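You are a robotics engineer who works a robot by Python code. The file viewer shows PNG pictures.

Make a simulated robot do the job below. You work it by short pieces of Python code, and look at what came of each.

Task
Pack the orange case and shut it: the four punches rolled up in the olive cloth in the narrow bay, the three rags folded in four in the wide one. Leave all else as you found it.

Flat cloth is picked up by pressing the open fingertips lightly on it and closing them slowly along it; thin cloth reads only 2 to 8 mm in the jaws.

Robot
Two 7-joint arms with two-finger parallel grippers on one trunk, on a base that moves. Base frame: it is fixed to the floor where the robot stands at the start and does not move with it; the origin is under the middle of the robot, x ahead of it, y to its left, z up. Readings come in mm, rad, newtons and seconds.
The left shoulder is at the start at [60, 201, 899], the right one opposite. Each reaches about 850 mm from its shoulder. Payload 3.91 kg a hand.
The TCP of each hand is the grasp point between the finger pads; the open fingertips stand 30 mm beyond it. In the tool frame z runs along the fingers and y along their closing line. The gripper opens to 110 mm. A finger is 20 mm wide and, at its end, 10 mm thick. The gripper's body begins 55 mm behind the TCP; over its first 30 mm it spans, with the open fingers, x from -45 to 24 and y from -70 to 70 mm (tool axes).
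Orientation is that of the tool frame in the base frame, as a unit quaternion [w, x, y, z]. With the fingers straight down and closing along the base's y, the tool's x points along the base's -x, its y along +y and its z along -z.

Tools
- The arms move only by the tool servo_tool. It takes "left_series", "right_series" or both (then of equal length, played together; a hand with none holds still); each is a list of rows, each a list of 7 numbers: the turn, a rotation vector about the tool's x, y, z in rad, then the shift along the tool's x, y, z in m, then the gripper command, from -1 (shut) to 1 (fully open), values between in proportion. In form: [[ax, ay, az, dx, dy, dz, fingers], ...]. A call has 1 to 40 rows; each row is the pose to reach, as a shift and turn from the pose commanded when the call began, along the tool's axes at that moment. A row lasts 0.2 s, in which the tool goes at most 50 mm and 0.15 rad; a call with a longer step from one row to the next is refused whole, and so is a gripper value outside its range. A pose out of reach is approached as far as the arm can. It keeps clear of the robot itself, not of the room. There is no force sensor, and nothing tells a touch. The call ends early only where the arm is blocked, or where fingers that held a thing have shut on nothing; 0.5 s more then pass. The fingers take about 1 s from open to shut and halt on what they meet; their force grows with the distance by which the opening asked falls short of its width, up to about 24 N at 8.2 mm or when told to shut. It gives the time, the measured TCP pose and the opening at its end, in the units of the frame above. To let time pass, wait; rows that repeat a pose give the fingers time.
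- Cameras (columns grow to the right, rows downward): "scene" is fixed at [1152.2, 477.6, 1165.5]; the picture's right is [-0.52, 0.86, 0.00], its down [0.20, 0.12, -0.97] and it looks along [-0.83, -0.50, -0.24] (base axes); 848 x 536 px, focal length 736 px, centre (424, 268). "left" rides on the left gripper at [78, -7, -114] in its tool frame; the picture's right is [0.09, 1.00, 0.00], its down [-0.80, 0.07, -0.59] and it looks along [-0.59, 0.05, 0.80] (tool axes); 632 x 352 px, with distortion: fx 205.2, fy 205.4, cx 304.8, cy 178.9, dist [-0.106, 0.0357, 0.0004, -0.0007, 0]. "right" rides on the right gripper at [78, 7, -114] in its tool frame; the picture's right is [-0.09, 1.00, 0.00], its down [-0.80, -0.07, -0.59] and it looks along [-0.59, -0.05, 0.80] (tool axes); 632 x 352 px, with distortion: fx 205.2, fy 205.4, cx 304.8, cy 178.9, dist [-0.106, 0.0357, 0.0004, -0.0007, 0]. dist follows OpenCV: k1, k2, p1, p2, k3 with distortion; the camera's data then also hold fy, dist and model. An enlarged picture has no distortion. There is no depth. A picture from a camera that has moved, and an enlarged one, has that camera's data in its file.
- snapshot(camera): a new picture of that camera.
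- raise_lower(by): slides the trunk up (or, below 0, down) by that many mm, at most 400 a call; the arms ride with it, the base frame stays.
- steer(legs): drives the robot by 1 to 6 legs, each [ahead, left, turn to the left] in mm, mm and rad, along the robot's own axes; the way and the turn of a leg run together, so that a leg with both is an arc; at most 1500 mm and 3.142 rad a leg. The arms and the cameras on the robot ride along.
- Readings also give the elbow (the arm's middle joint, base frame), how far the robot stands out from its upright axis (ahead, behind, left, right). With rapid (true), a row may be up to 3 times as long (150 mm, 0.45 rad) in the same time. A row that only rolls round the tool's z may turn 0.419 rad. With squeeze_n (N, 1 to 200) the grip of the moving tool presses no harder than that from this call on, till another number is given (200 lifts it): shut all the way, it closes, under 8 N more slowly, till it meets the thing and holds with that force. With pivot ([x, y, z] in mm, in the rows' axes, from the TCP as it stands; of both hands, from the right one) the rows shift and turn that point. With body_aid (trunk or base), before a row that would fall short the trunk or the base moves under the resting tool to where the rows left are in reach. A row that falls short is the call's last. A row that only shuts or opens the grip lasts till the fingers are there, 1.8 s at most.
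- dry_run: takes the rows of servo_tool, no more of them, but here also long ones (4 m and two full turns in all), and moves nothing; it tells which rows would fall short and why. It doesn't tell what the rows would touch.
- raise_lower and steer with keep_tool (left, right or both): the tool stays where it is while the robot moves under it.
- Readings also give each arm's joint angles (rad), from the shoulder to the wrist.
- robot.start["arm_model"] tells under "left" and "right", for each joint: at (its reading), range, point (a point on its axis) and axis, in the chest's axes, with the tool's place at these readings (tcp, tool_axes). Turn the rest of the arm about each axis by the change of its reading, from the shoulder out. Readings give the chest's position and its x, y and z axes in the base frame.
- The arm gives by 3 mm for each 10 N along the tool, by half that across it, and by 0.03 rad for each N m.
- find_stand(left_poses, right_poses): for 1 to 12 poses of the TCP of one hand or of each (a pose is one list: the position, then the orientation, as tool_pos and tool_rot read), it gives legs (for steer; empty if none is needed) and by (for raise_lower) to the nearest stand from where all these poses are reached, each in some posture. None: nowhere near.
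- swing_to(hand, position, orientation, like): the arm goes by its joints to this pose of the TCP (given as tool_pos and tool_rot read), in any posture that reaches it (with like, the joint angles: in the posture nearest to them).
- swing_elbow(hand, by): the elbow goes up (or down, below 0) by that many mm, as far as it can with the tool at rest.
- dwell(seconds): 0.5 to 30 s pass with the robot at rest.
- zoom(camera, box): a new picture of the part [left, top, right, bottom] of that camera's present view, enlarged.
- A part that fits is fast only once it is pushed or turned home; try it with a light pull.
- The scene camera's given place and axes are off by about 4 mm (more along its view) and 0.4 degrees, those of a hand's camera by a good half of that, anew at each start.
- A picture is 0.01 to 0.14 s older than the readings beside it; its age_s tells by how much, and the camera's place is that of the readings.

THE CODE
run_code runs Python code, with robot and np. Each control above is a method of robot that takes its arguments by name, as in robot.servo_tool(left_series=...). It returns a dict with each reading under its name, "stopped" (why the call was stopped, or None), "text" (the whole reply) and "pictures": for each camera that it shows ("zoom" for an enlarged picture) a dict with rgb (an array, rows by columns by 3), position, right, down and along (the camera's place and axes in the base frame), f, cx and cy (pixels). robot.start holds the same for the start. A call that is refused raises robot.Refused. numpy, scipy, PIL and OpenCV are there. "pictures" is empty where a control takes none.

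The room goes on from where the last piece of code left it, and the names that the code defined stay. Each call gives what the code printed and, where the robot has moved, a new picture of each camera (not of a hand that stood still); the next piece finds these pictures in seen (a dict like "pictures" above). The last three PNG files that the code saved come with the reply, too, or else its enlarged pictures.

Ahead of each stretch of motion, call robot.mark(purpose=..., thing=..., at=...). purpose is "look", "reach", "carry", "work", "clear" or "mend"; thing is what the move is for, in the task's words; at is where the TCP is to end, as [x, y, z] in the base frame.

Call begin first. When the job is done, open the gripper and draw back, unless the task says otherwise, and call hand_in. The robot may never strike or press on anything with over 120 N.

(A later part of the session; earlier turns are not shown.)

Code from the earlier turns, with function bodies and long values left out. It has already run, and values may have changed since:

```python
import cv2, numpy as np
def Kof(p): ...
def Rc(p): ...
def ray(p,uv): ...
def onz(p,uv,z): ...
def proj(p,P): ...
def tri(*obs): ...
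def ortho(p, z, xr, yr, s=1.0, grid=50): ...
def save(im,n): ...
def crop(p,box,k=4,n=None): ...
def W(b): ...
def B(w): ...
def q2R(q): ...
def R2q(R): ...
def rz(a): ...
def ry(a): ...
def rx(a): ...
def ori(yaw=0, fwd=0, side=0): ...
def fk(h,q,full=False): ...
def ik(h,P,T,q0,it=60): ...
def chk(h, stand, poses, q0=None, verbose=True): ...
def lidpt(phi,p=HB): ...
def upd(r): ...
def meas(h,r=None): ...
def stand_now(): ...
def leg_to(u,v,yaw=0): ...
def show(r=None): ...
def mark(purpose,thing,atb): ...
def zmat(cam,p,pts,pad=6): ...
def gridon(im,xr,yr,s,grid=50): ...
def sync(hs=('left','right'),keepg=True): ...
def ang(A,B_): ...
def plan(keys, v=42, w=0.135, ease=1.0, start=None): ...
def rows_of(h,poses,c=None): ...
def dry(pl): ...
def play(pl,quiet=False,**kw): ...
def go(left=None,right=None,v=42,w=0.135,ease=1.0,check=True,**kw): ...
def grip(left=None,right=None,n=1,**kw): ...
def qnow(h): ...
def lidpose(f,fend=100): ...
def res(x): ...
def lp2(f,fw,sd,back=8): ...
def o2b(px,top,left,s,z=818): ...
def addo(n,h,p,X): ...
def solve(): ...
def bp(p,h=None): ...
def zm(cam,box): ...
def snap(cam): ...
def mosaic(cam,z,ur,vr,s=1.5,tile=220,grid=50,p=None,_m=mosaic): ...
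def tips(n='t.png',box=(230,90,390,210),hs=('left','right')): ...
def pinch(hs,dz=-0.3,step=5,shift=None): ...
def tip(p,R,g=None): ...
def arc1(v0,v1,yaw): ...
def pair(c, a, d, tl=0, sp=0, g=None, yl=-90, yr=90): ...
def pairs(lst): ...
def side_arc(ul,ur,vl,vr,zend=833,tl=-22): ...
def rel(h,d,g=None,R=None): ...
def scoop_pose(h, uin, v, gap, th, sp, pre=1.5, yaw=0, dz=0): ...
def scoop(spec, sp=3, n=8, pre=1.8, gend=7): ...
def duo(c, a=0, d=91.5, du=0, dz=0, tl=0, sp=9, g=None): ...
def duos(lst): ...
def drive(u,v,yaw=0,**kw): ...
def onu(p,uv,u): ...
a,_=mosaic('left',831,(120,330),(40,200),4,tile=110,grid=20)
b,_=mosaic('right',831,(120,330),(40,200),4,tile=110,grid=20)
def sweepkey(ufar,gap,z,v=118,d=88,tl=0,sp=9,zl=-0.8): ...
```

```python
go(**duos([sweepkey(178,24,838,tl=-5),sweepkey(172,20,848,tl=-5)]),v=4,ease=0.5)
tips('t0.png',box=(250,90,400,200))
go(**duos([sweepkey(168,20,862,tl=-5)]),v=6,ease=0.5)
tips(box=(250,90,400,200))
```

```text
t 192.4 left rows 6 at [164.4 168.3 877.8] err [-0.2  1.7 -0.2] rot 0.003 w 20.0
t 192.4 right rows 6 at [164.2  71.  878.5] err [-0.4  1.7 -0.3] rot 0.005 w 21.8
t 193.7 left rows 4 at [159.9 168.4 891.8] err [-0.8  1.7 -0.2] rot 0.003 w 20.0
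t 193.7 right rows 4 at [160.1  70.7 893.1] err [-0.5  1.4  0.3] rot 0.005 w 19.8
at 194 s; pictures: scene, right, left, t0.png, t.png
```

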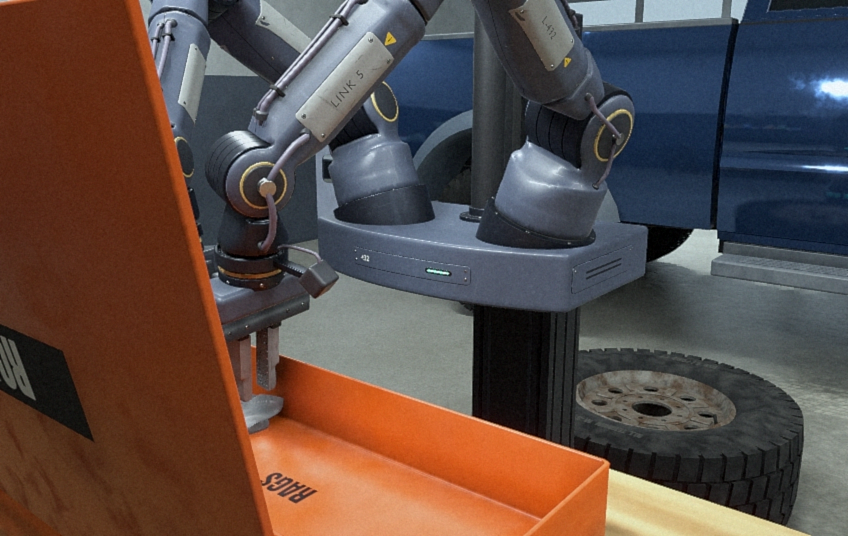

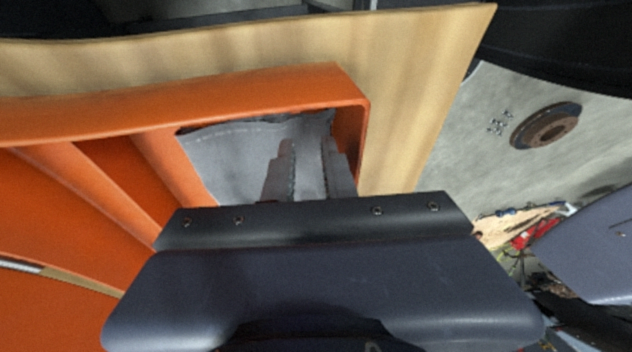

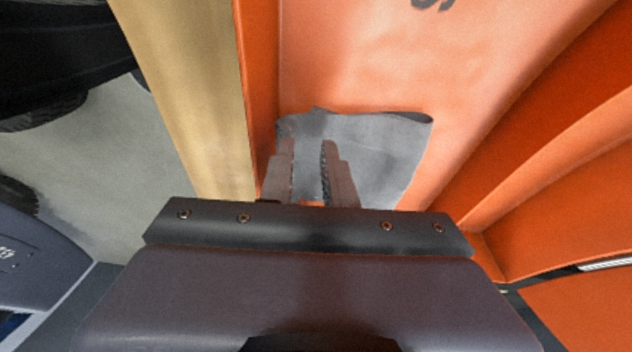

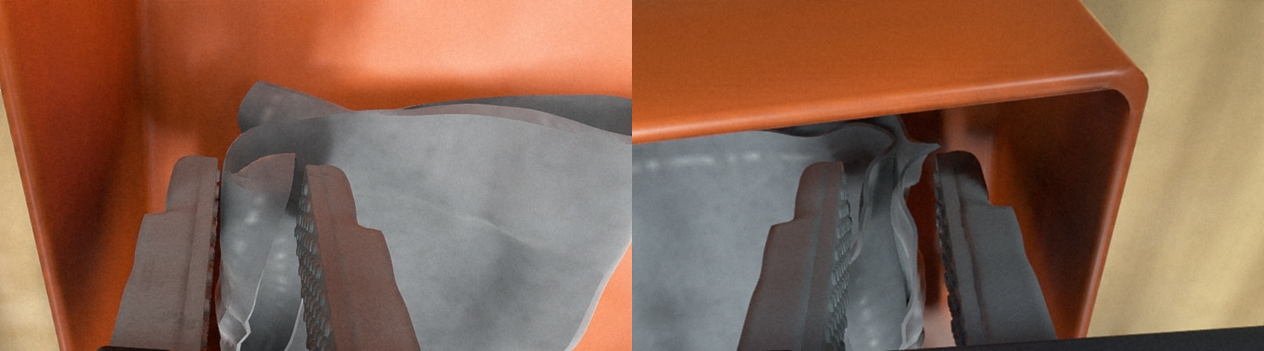

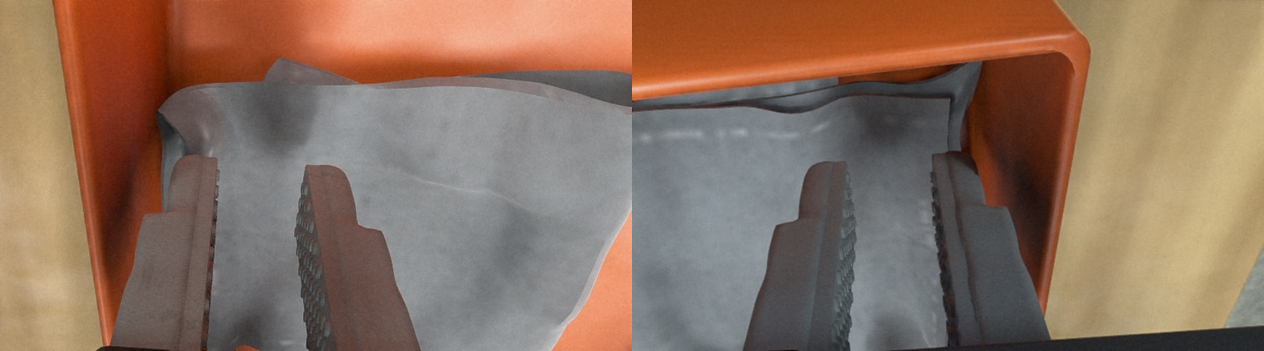

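```python
go(**duos([dict(c=(185,120,885),g=44,d=92),dict(c=(205,120,900),g=60,d=92)]),v=20)
a,_=mosaic('left',831,(110,300),(40,200),4,tile=110,grid=20)
b,_=mosaic('right',831,(110,300),(40,200),4,tile=110,grid=20)
save(np.hstack([a,b]),'m.png'); tips(box=(220,60,420,200))
```

```text
t 195.0 left rows 5 at [204.9 172.8 929.6] err [-0.1  2.1 -0. ] rot 0.002 w 60.0
t 195.0 right rows 5 at [204.4  71.1 929.8] err [-0.6  1.8  0.2] rot 0.003 w 60.2
at 195 s; pictures: scene, right, left, m.png, t.png
```

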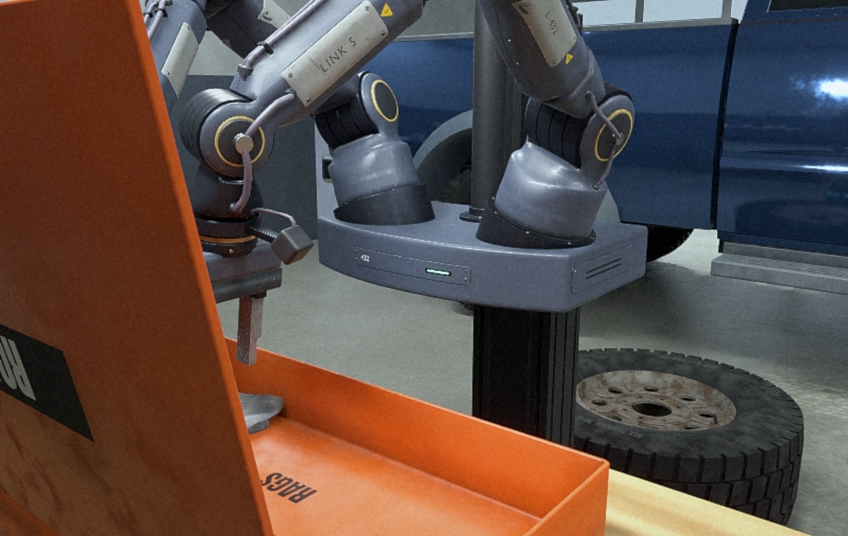

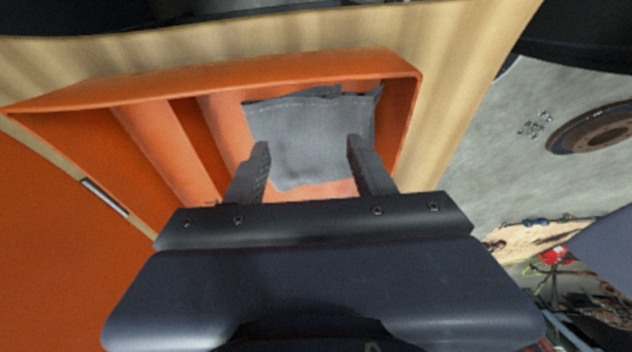

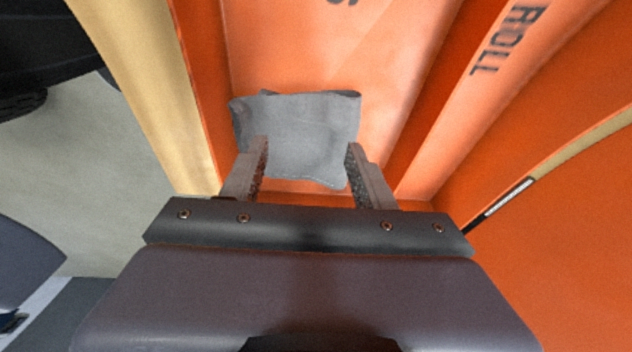

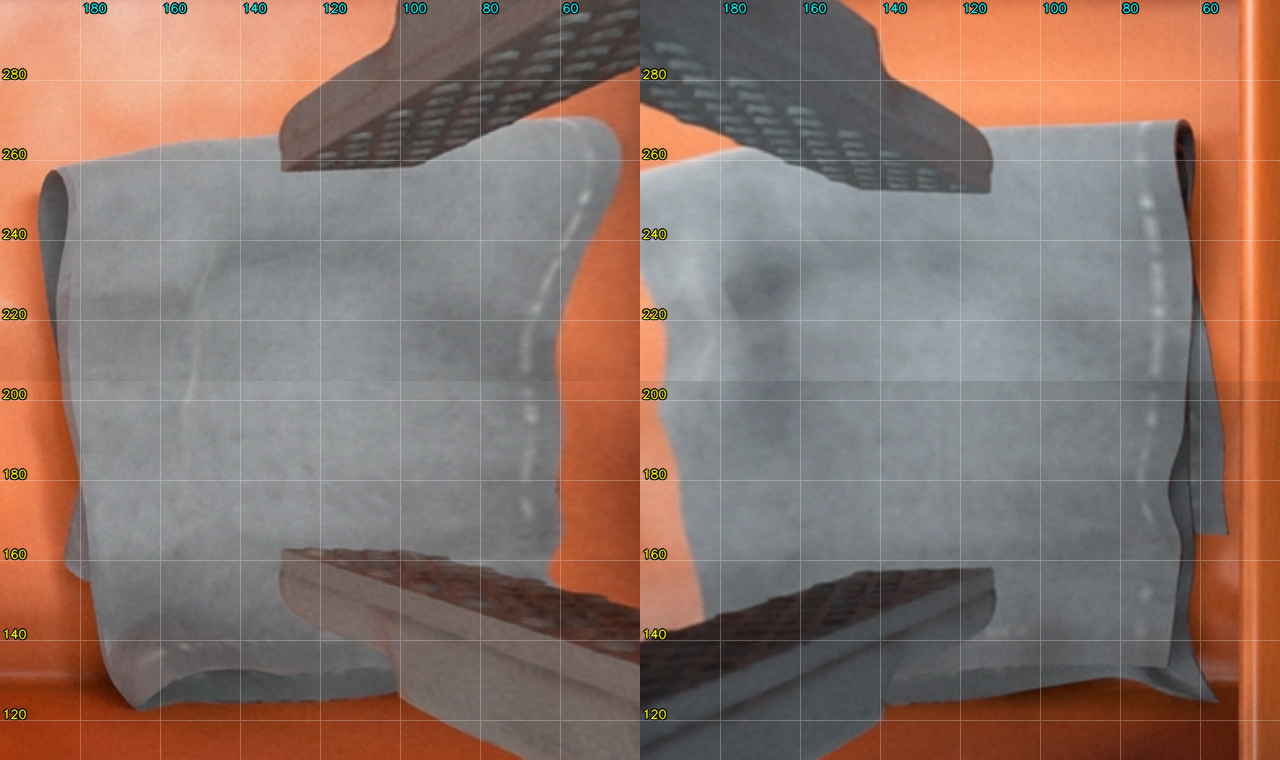

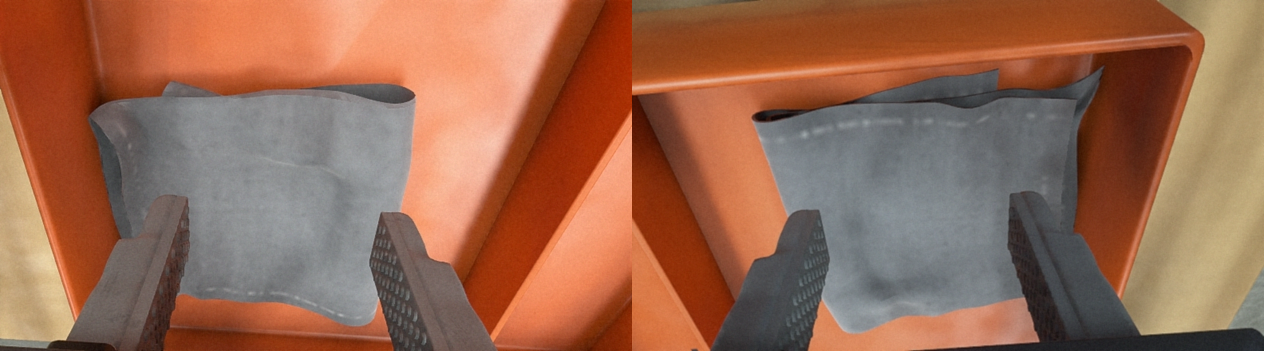

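```python
mark('mend','grey rag',(255,120,862))
go(**duos([dict(c=(208,122,855),g=0,d=88,dz=-0.8),dict(c=(211,122,832),g=0,d=88,dz=-0.8)]),v=[16,7])
go(**duos([dict(c=(246,122,832),g=0,d=88,dz=-0.8)]),v=6,ease=0.5)
a,_=mosaic('left',831,(110,320),(110,200),4,tile=110,grid=20)
b,_=mosaic('right',831,(110,320),(40,130),4,tile=110,grid=20)
save(np.hstack([a,b]),'m.png'); tips(box=(200,80,420,200))
```

```text
t 197.2 left rows 9 at [210.5 172.1 860.7] err [-0.5  1.4 -0.5] rot 0.002 w 0.0
t 197.2 right rows 9 at [210.9  74.7 862.5] err [-0.1  1.4  0.5] rot 0.004 w 0.0
t 199.0 left rows 7 at [245.4 172.  861. ] err [-0.6  1.3 -0.2] rot 0.003 w 0.0
t 199.0 right rows 7 at [245.6  74.6 862.5] err [-0.4  1.3  0.5] rot 0.004 w 0.0
at 199 s; pictures: scene, right, left, m.png, t.png
```

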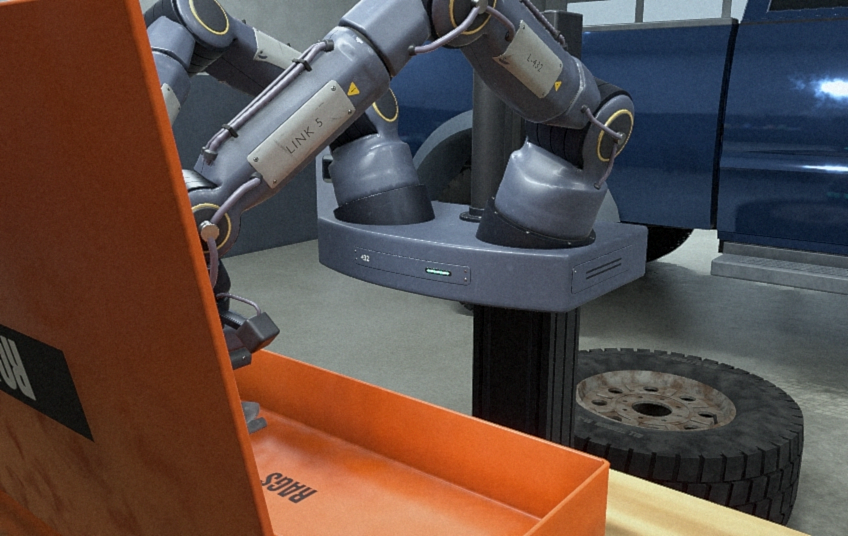

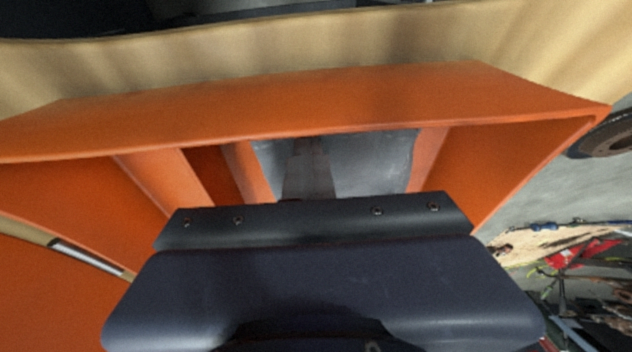

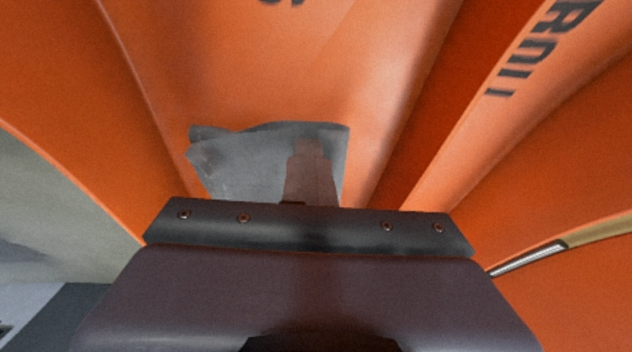

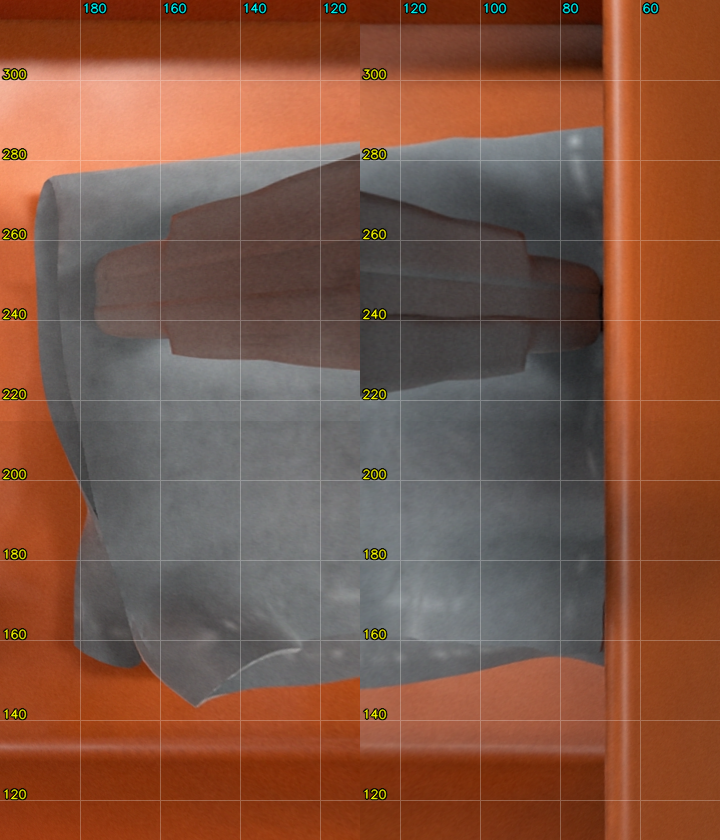

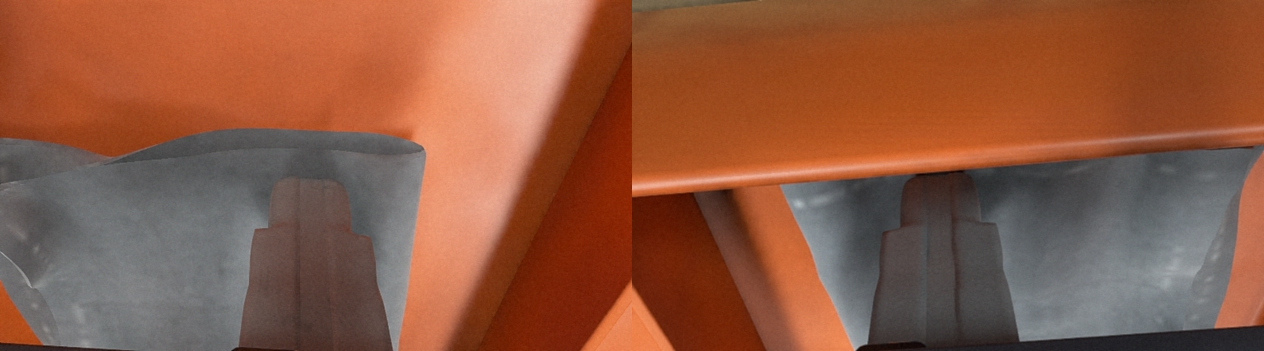

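```python
mark('clear','grey rag',(225,130,1010))
go(**duos([dict(c=(252,122,832.5),d=88,dz=-0.8),dict(c=(253,122,845),d=88),dict(c=(235,125,910),d=110,g=30),dict(c=(222,135,985),d=150,g=30,sp=5)]),v=[6,10,28,35],ease=0.7)
a,_=mosaic('left',831,(110,320),(30,210),4,tile=110,grid=20)
b,_=mosaic('right',831,(110,320),(30,210),4,tile=110,grid=20)
save(np.hstack([a,b]),'m.png')
```

```text
t 201.2 left rows 9 at [ 222.1  214.2 1014.4] err [ 0.1  1.6 -0.5] rot 0.003 w 29.9
t 201.2 right rows 9 at [ 221.7   58.3 1015.4] err [-0.3  0.9  0.5] rot 0.003 w 29.8
at 201 s; pictures: scene, right, left, m.png
```

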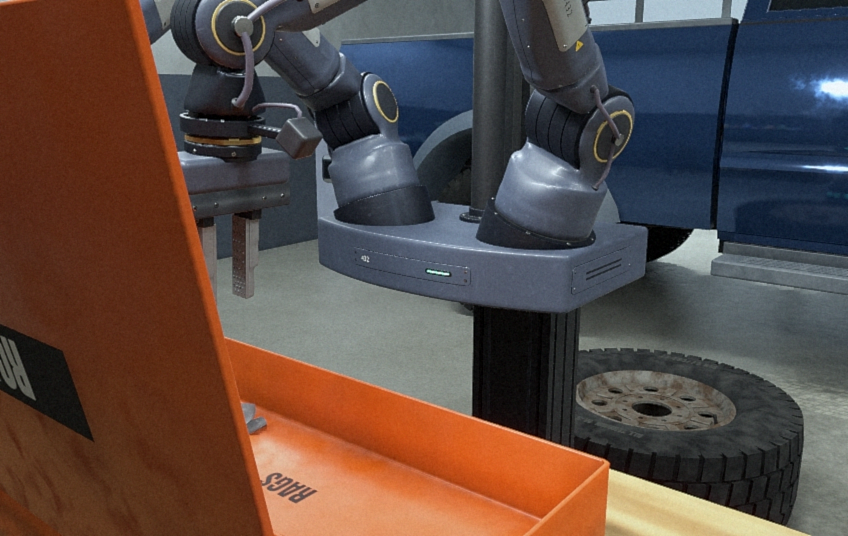

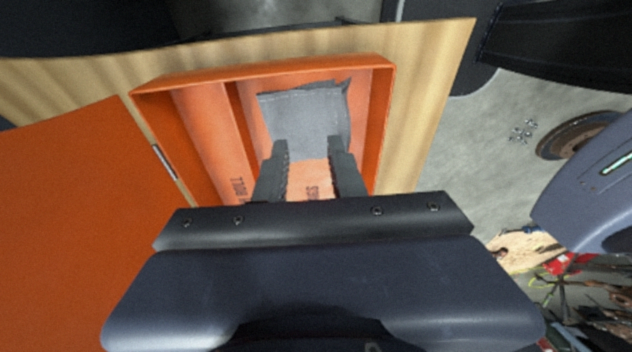

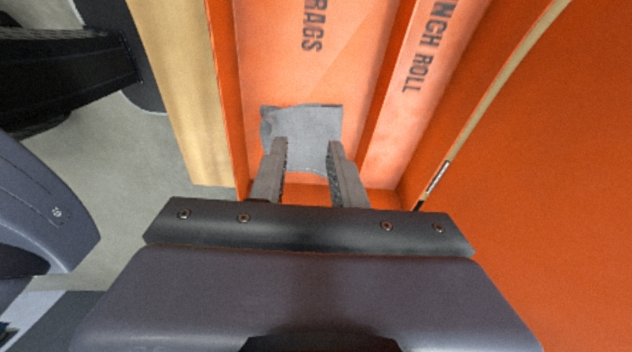

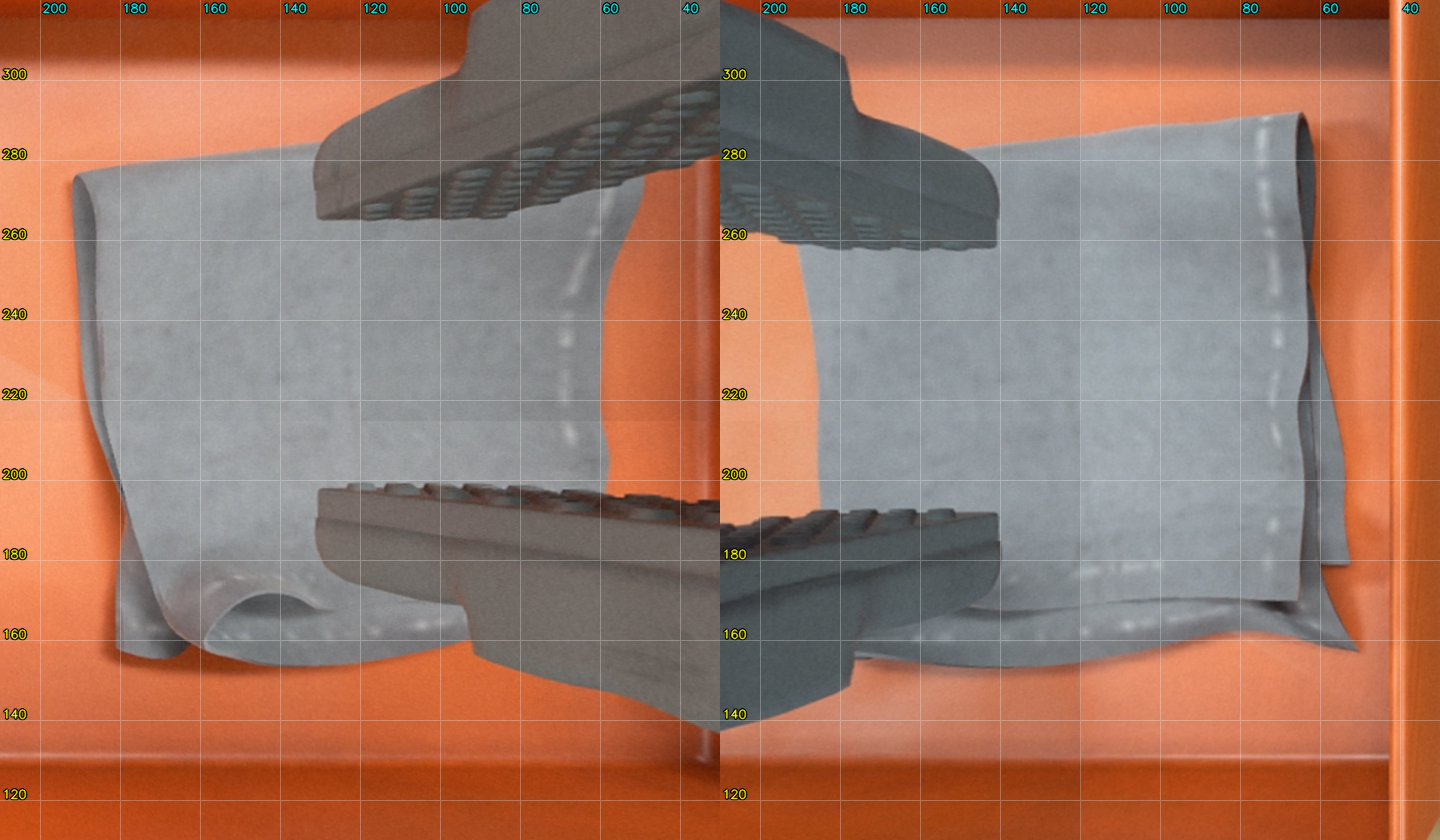

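```python
mark('reach','punches',(337,1300,1015))
drive(-238,1225)
a,_=mosaic('left',830,(0,700),(1150,1560),1.6,tile=200,grid=50)
b,_=mosaic('right',830,(0,700),(1050,1460),1.6,tile=200,grid=50)
save(np.hstack([a,b]),'m.png')
```

```text
t 207.0 stopped None stand [-233.8 1203.3 1133.    -0.7]
  left [ 344.2 1322.2 1014.9] z [-0.0, -0.09, -1.0] y [1.0, 0.0, -0.0] w 29.9 q [-0.19, 0.838, -0.037, 1.29, -0.264, 1.075, -1.26]
  right [ 344.4 1167.  1015.1] z [0.0, 0.09, -1.0] y [-1.0, 0.0, -0.0] w 29.8 q [-0.244, 0.953, 0.152, 1.185, -0.412, 1.133, -1.044]
at 207 s; pictures: scene, right, left, m.png
```

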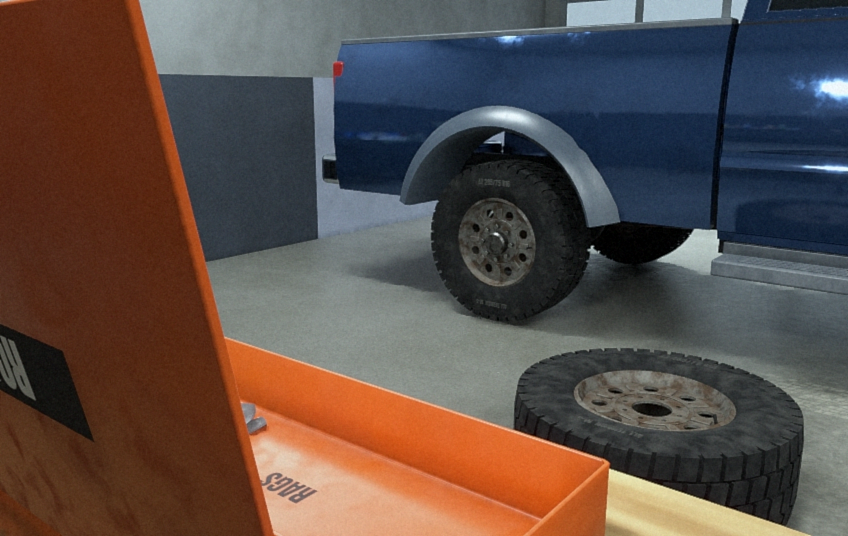

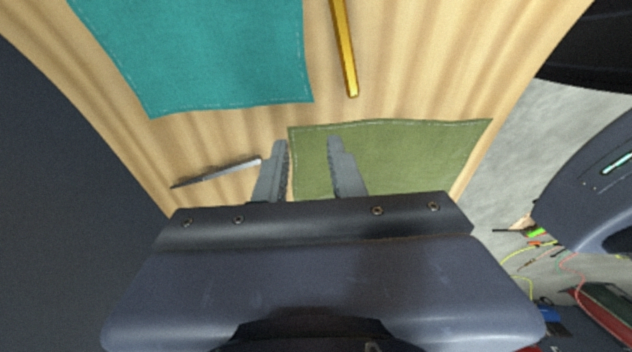

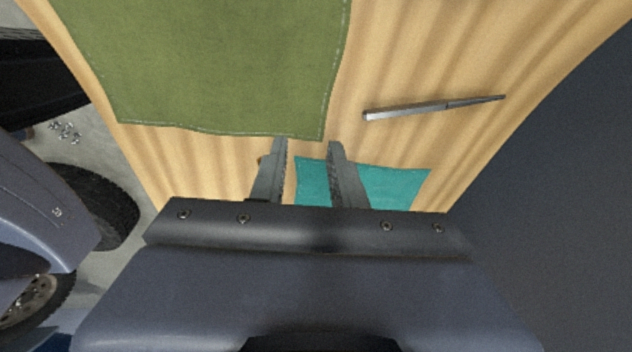

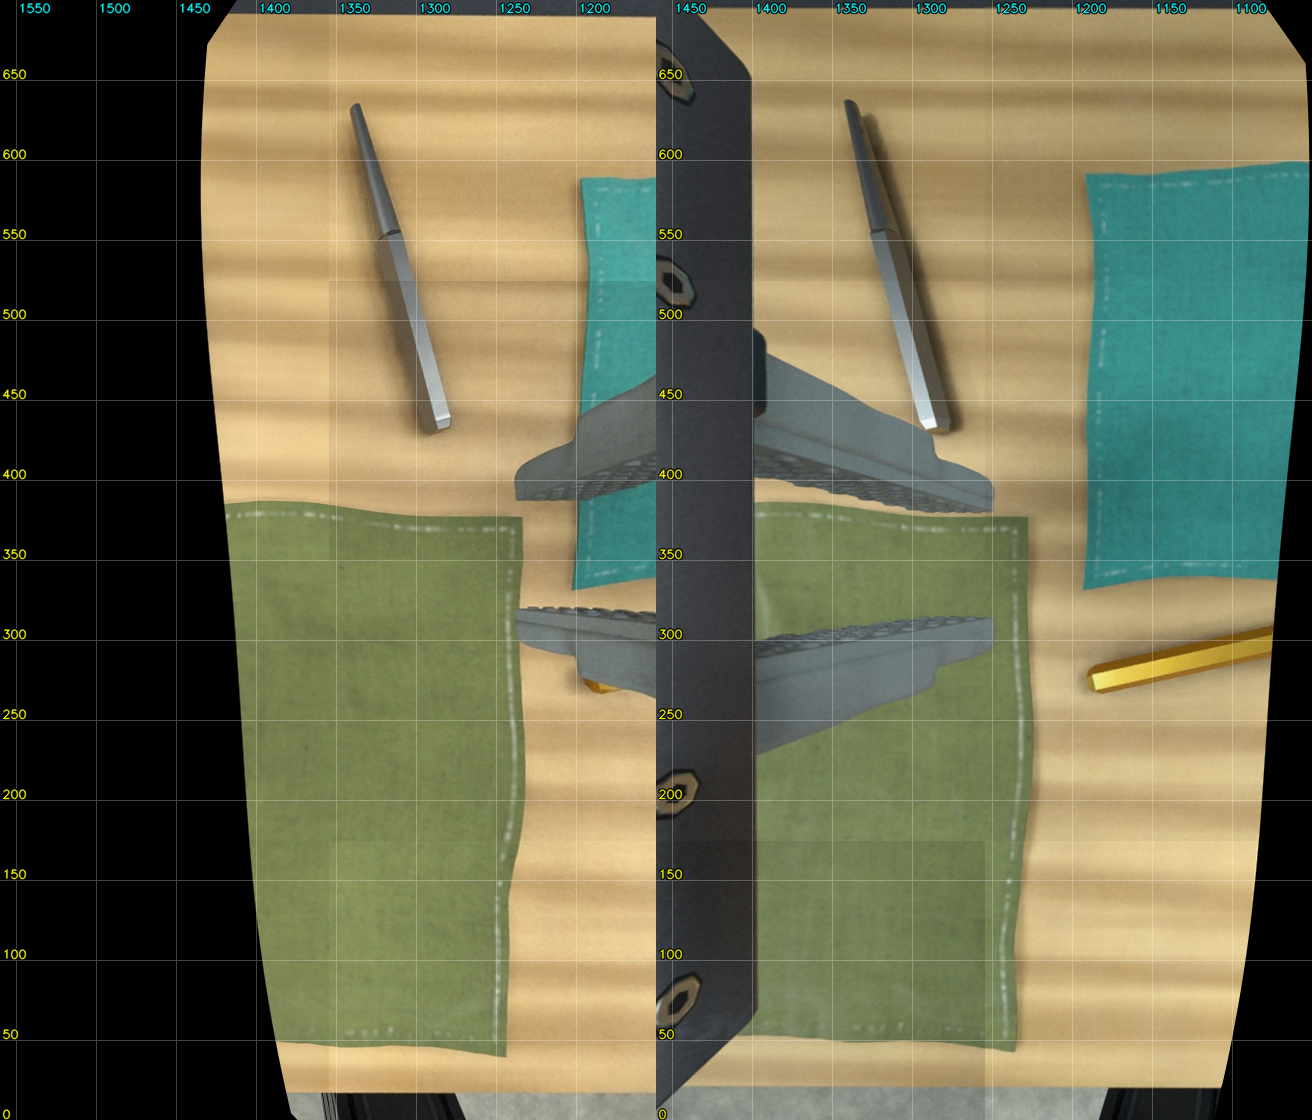

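```python
RSi=rz(14.2)@ori(0,20); RBr=ori(103.2)
PSi=np.array([511.5,1307.6,0]); PBr=np.array([295.,1102,0])
mark('reach','punches',(500,1305,855))
kl=[((440,1320,990),ori(-30,10),36),tip(PSi+[-8,-2,875],RSi,38)]
kr=[((315,1125,970),ori(97),36),tip(PBr+[0,0,875],RBr,38)]
go(left=kl,right=kr,v=32); show()
a,_=mosaic('left',829,(410,600),(1260,1360),4,tile=100,grid=10)
b,_=mosaic('right',829,(210,400),(1040,1200),4,tile=100,grid=10)
save(np.hstack([a,b]),'m.png')
```

```text
t 211.1 left rows 16 at [ 493.4 1302.8  902.9] err [-0.1 -0.3 -0.3] rot 0.005 w 38.9
t 211.1 right rows 16 at [ 295.3 1102.2  905.5] err [0.3 0.2 0.5] rot 0.004 w 37.7
t 211.1 stopped None stand [-233.8 1203.3 1133.    -0.7]
  left [ 493.4 1302.8  902.9] z [0.33, 0.08, -0.94] y [-0.24, 0.97, -0.0] w 38.9 q [-0.335, 1.367, -0.503, 0.771, -0.012, 0.799, 0.49]
  right [ 295.3 1102.2  905.5] z [0.0, 0.0, -1.0] y [-0.97, -0.23, -0.0] w 37.7 q [-0.136, 0.972, 0.087, 1.511, -0.588, 0.815, -1.187]
at 211 s; pictures: scene, right, left, m.png
```

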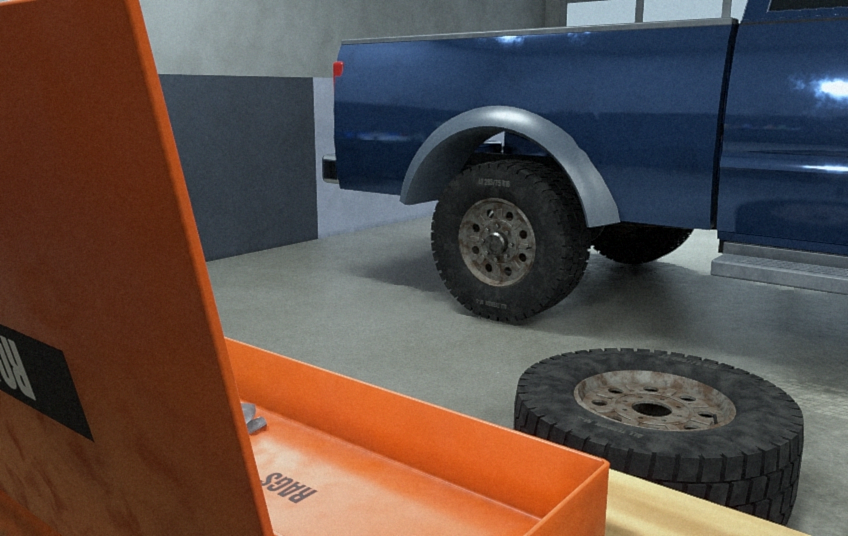

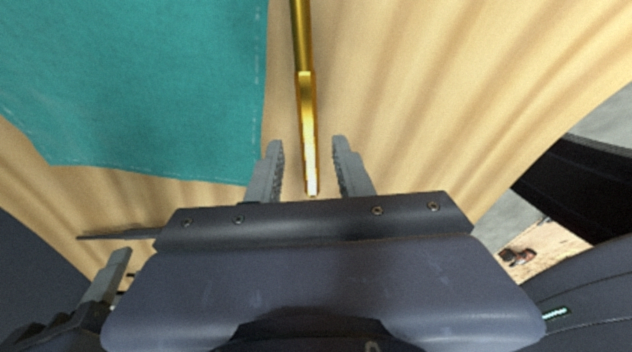

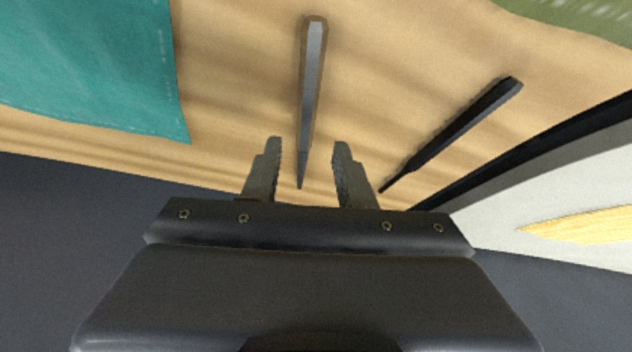

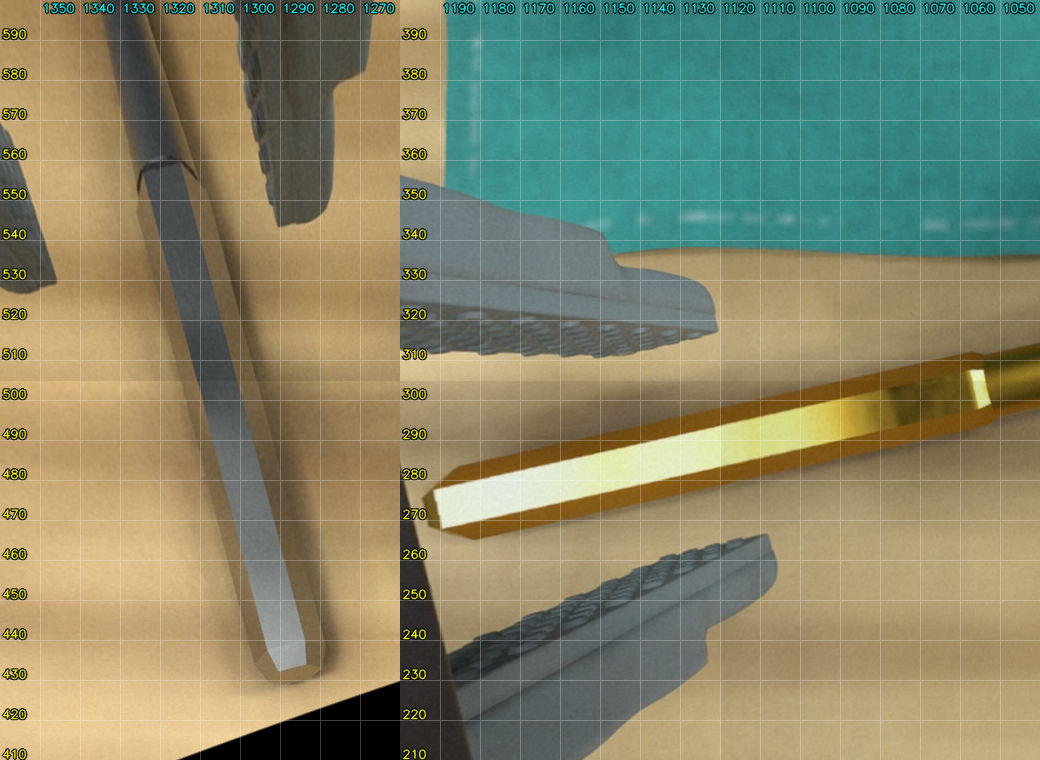

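```python
PSi=np.array([514.5,1308.3,0]); PBr=np.array([293.3,1102,0])
go(left=[tip(PSi+[-2,-0.5,842],RSi,38),tip(PSi+[0,0,825.3],RSi,38)],right=[tip(PBr+[0,0,840],RBr,38),tip(PBr+[0,0,823.6],RBr,38)],v=[16,8])
grip(left=0,right=0)
tips('t0.png',box=(250,80,370,190))
mark('carry','brass punch',(141,1397,856))
RP=ori(90); RSp=rz(-90)@ori(0,20)
kl=[tip(PSi+[-3,0,860],RSi),tip((470,1370,915),rz(-15)@ori(0,20)),tip((400,1480,930),rz(-60)@ori(0,20)),tip((360,1520,930),RSp)]
kr=[tip(PBr+[0,0,858],RBr),tip((240,1190,895),ori(98)),tip((150,1360,885),ori(91)),tip((141,1397,852),RP)]
go(left=kl,right=kr,v=[18,32,32,22]); show()
a,_=mosaic('right',824,(10,260),(1220,1540),3,tile=130,grid=20); save(a,'m.png')
tips(box=(250,40,370,190))
```

```text
t 212.9 left rows 7 at [ 504.3 1306.1  853.8] err [-0.3  0.3  0.3] rot 0.003 w 38.9
t 212.9 right rows 7 at [ 293.4 1102.6  853.8] err [0.1 0.6 0.2] rot 0.004 w 37.7
t 214.3 left rows 1 at [ 504.3 1305.9  853.6] err [-0.2  0.1  0.1] rot 0.003 w 17.8
t 214.3 right rows 1 at [ 293.1 1102.6  854. ] err [-0.2  0.6  0.4] rot 0.004 w 18.5
t 219.2 left rows 19 at [ 360.1 1531.4  958.6] err [0.1 1.1 0.4] rot 0.004 w 17.8
t 219.2 right rows 19 at [ 140.7 1397.8  882.3] err [-0.3  0.8  0.3] rot 0.002 w 18.5
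t 219.2 stopped None stand [-233.8 1203.3 1133.    -0.7]
  left [ 360.1 1531.4  958.6] z [-0.0, -0.34, -0.94] y [1.0, 0.0, -0.0] w 17.8 q [0.457, 0.911, 0.253, 1.077, -0.218, 1.173, -1.775]
  right [ 140.7 1397.8  882.3] z [0.0, 0.0, -1.0] y [-1.0, 0.0, -0.0] w 18.5 q [-0.806, 1.276, 0.089, 1.386, -0.449, 0.798, -0.374]
at 219 s; pictures: scene, right, left, t0.png, m.png, t.png
```

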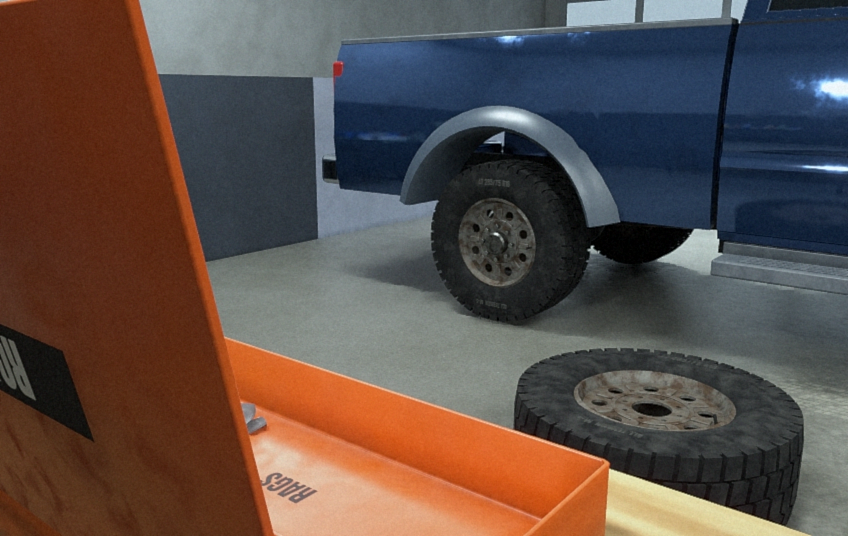

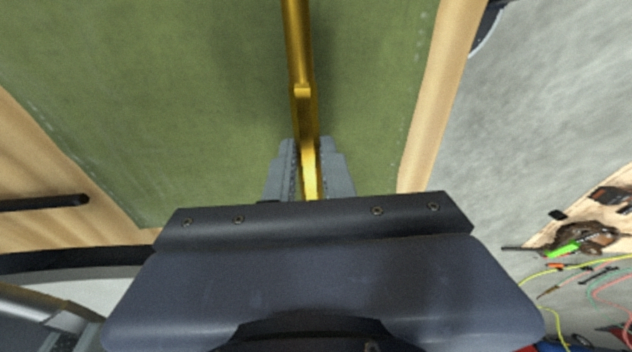

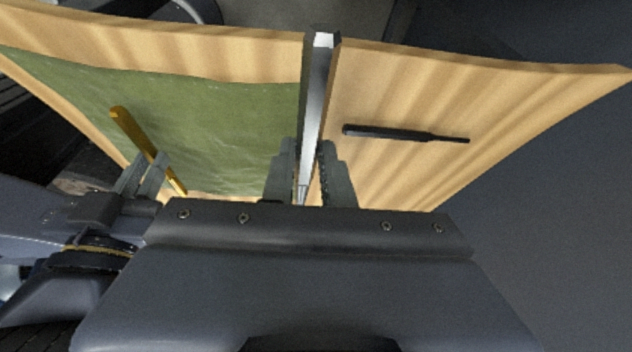

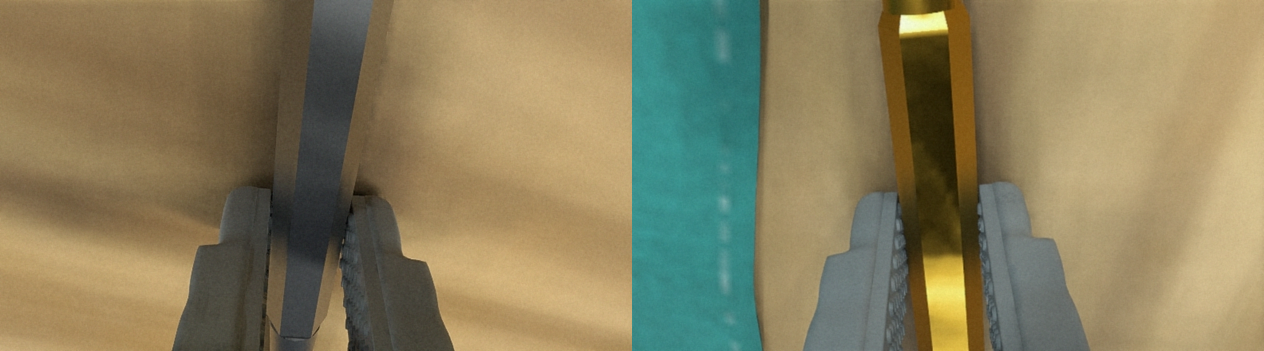

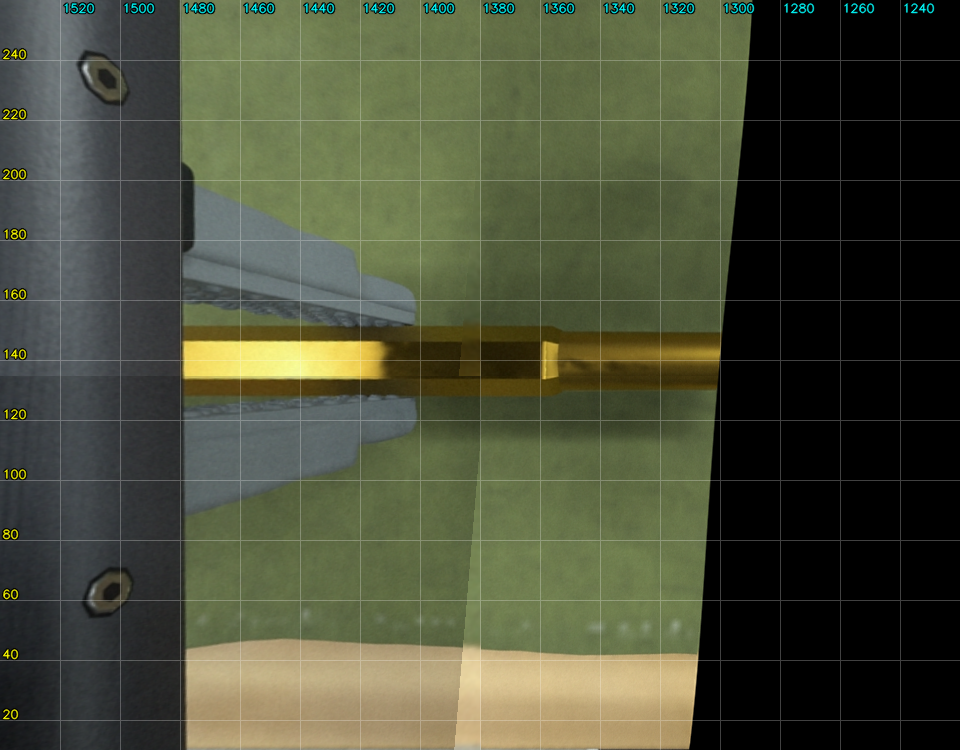

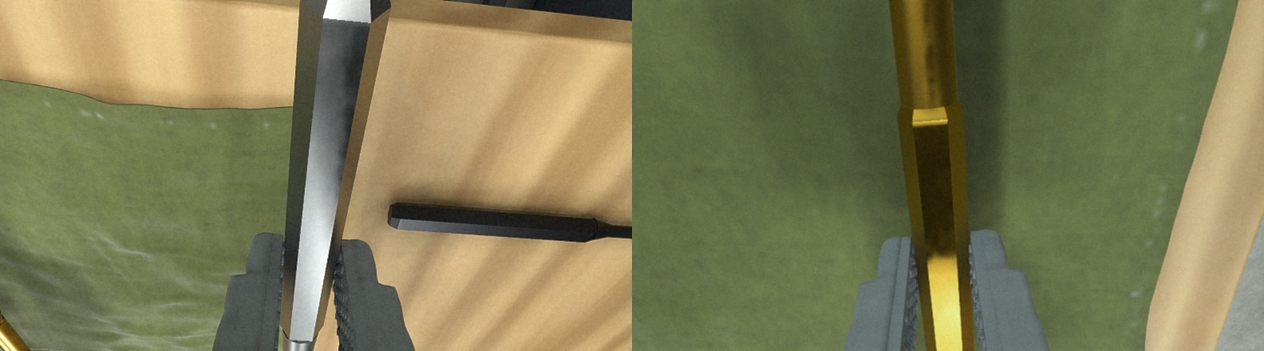

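```python
a,_=mosaic('left',824,(10,640),(1400,1580),2,tile=160,grid=20); 
b,_=mosaic('left',829,(380,640),(1420,1510),4,tile=130,grid=10)
save(a,'m.png'); save(b,'m2.png')
```

```text
at 219 s; pictures: m.png, m2.png
```

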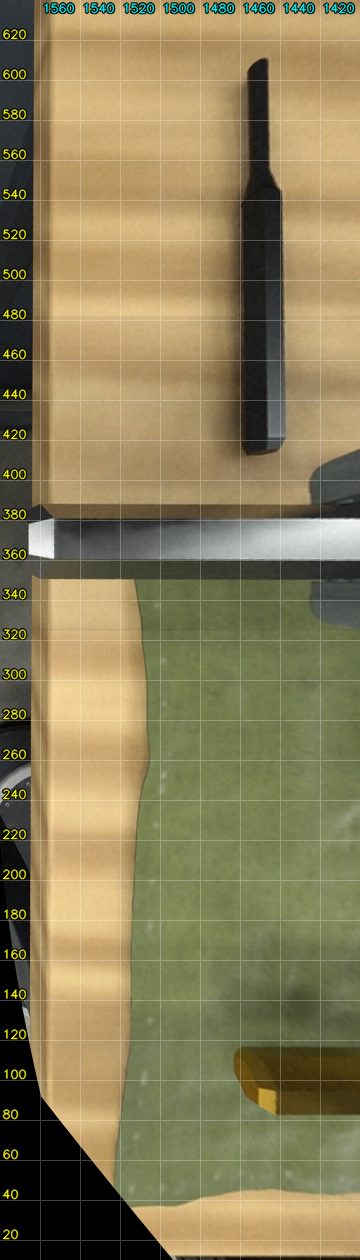

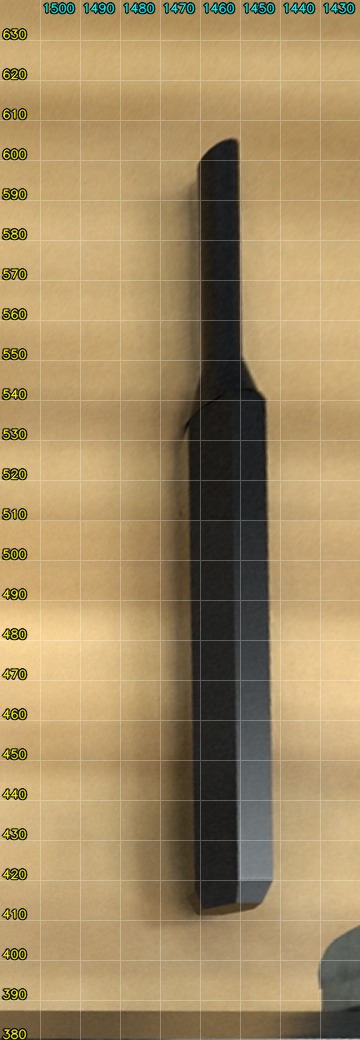

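```python
mark('carry','brass punch',(147,1391,855))
go(right=[tip((146,1392,836),RP),tip((147,1391,825.3),RP)],v=[10,6])
grip(right=28)
RRd=ori(-2); PRd=np.array([330.,920.5,0])
mark('carry','silver punch',(178,1400,856))
kr=[tip((147,1388,865),RP,28),tip((200,1230,910),ori(65),28),tip((300,1000,905),ori(15),28),tip(PRd+[0,0,872],RRd,28)]
kl=[tip((358,1519,930),RSp),tip((300,1490,920),RSp),tip((205,1420,885),RSp),tip((179,1396,858),RSp)]
go(left=kl,right=kr,v=[18,38,38,25]); show()
a,_=mosaic('left',829,(110,220),(1370,1510),5,tile=110,grid=10)
b,_=mosaic('right',829,(255,365),(880,960),5,tile=110,grid=10)
save(np.hstack([a,b]),'m.png')
```

```text
t 220.6 right rows 6 at [ 147.  1391.8  855.1] err [ 0.   0.8 -0.2] rot 0.004 w 18.5
t 221.4 right rows 1 at [ 146.9 1392.   855.3] err [-0.1  1.   0. ] rot 0.002 w 28.6
t 226.5 left rows 20 at [ 179.  1407.3  886.2] err [0.  1.1 0. ] rot 0.004 w 17.8
t 226.5 right rows 20 at [330.2 921.4 902.1] err [0.2 0.9 0.1] rot 0.003 w 28.6
t 226.5 stopped None stand [-233.8 1203.3 1133.    -0.7]
  left [ 179.  1407.3  886.2] z [-0.0, -0.34, -0.94] y [1.0, 0.0, -0.0] w 17.8 q [0.384, 0.712, 0.166, 1.993, -0.253, 0.452, -1.588]
  right [330.2 921.4 902.1] z [0.0, 0.0, -1.0] y [0.03, 1.0, 0.0] w 28.6 q [-0.023, 0.939, -0.307, 1.36, -0.134, 0.812, -0.045]
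at 227 s; pictures: scene, right, left, m.png
```

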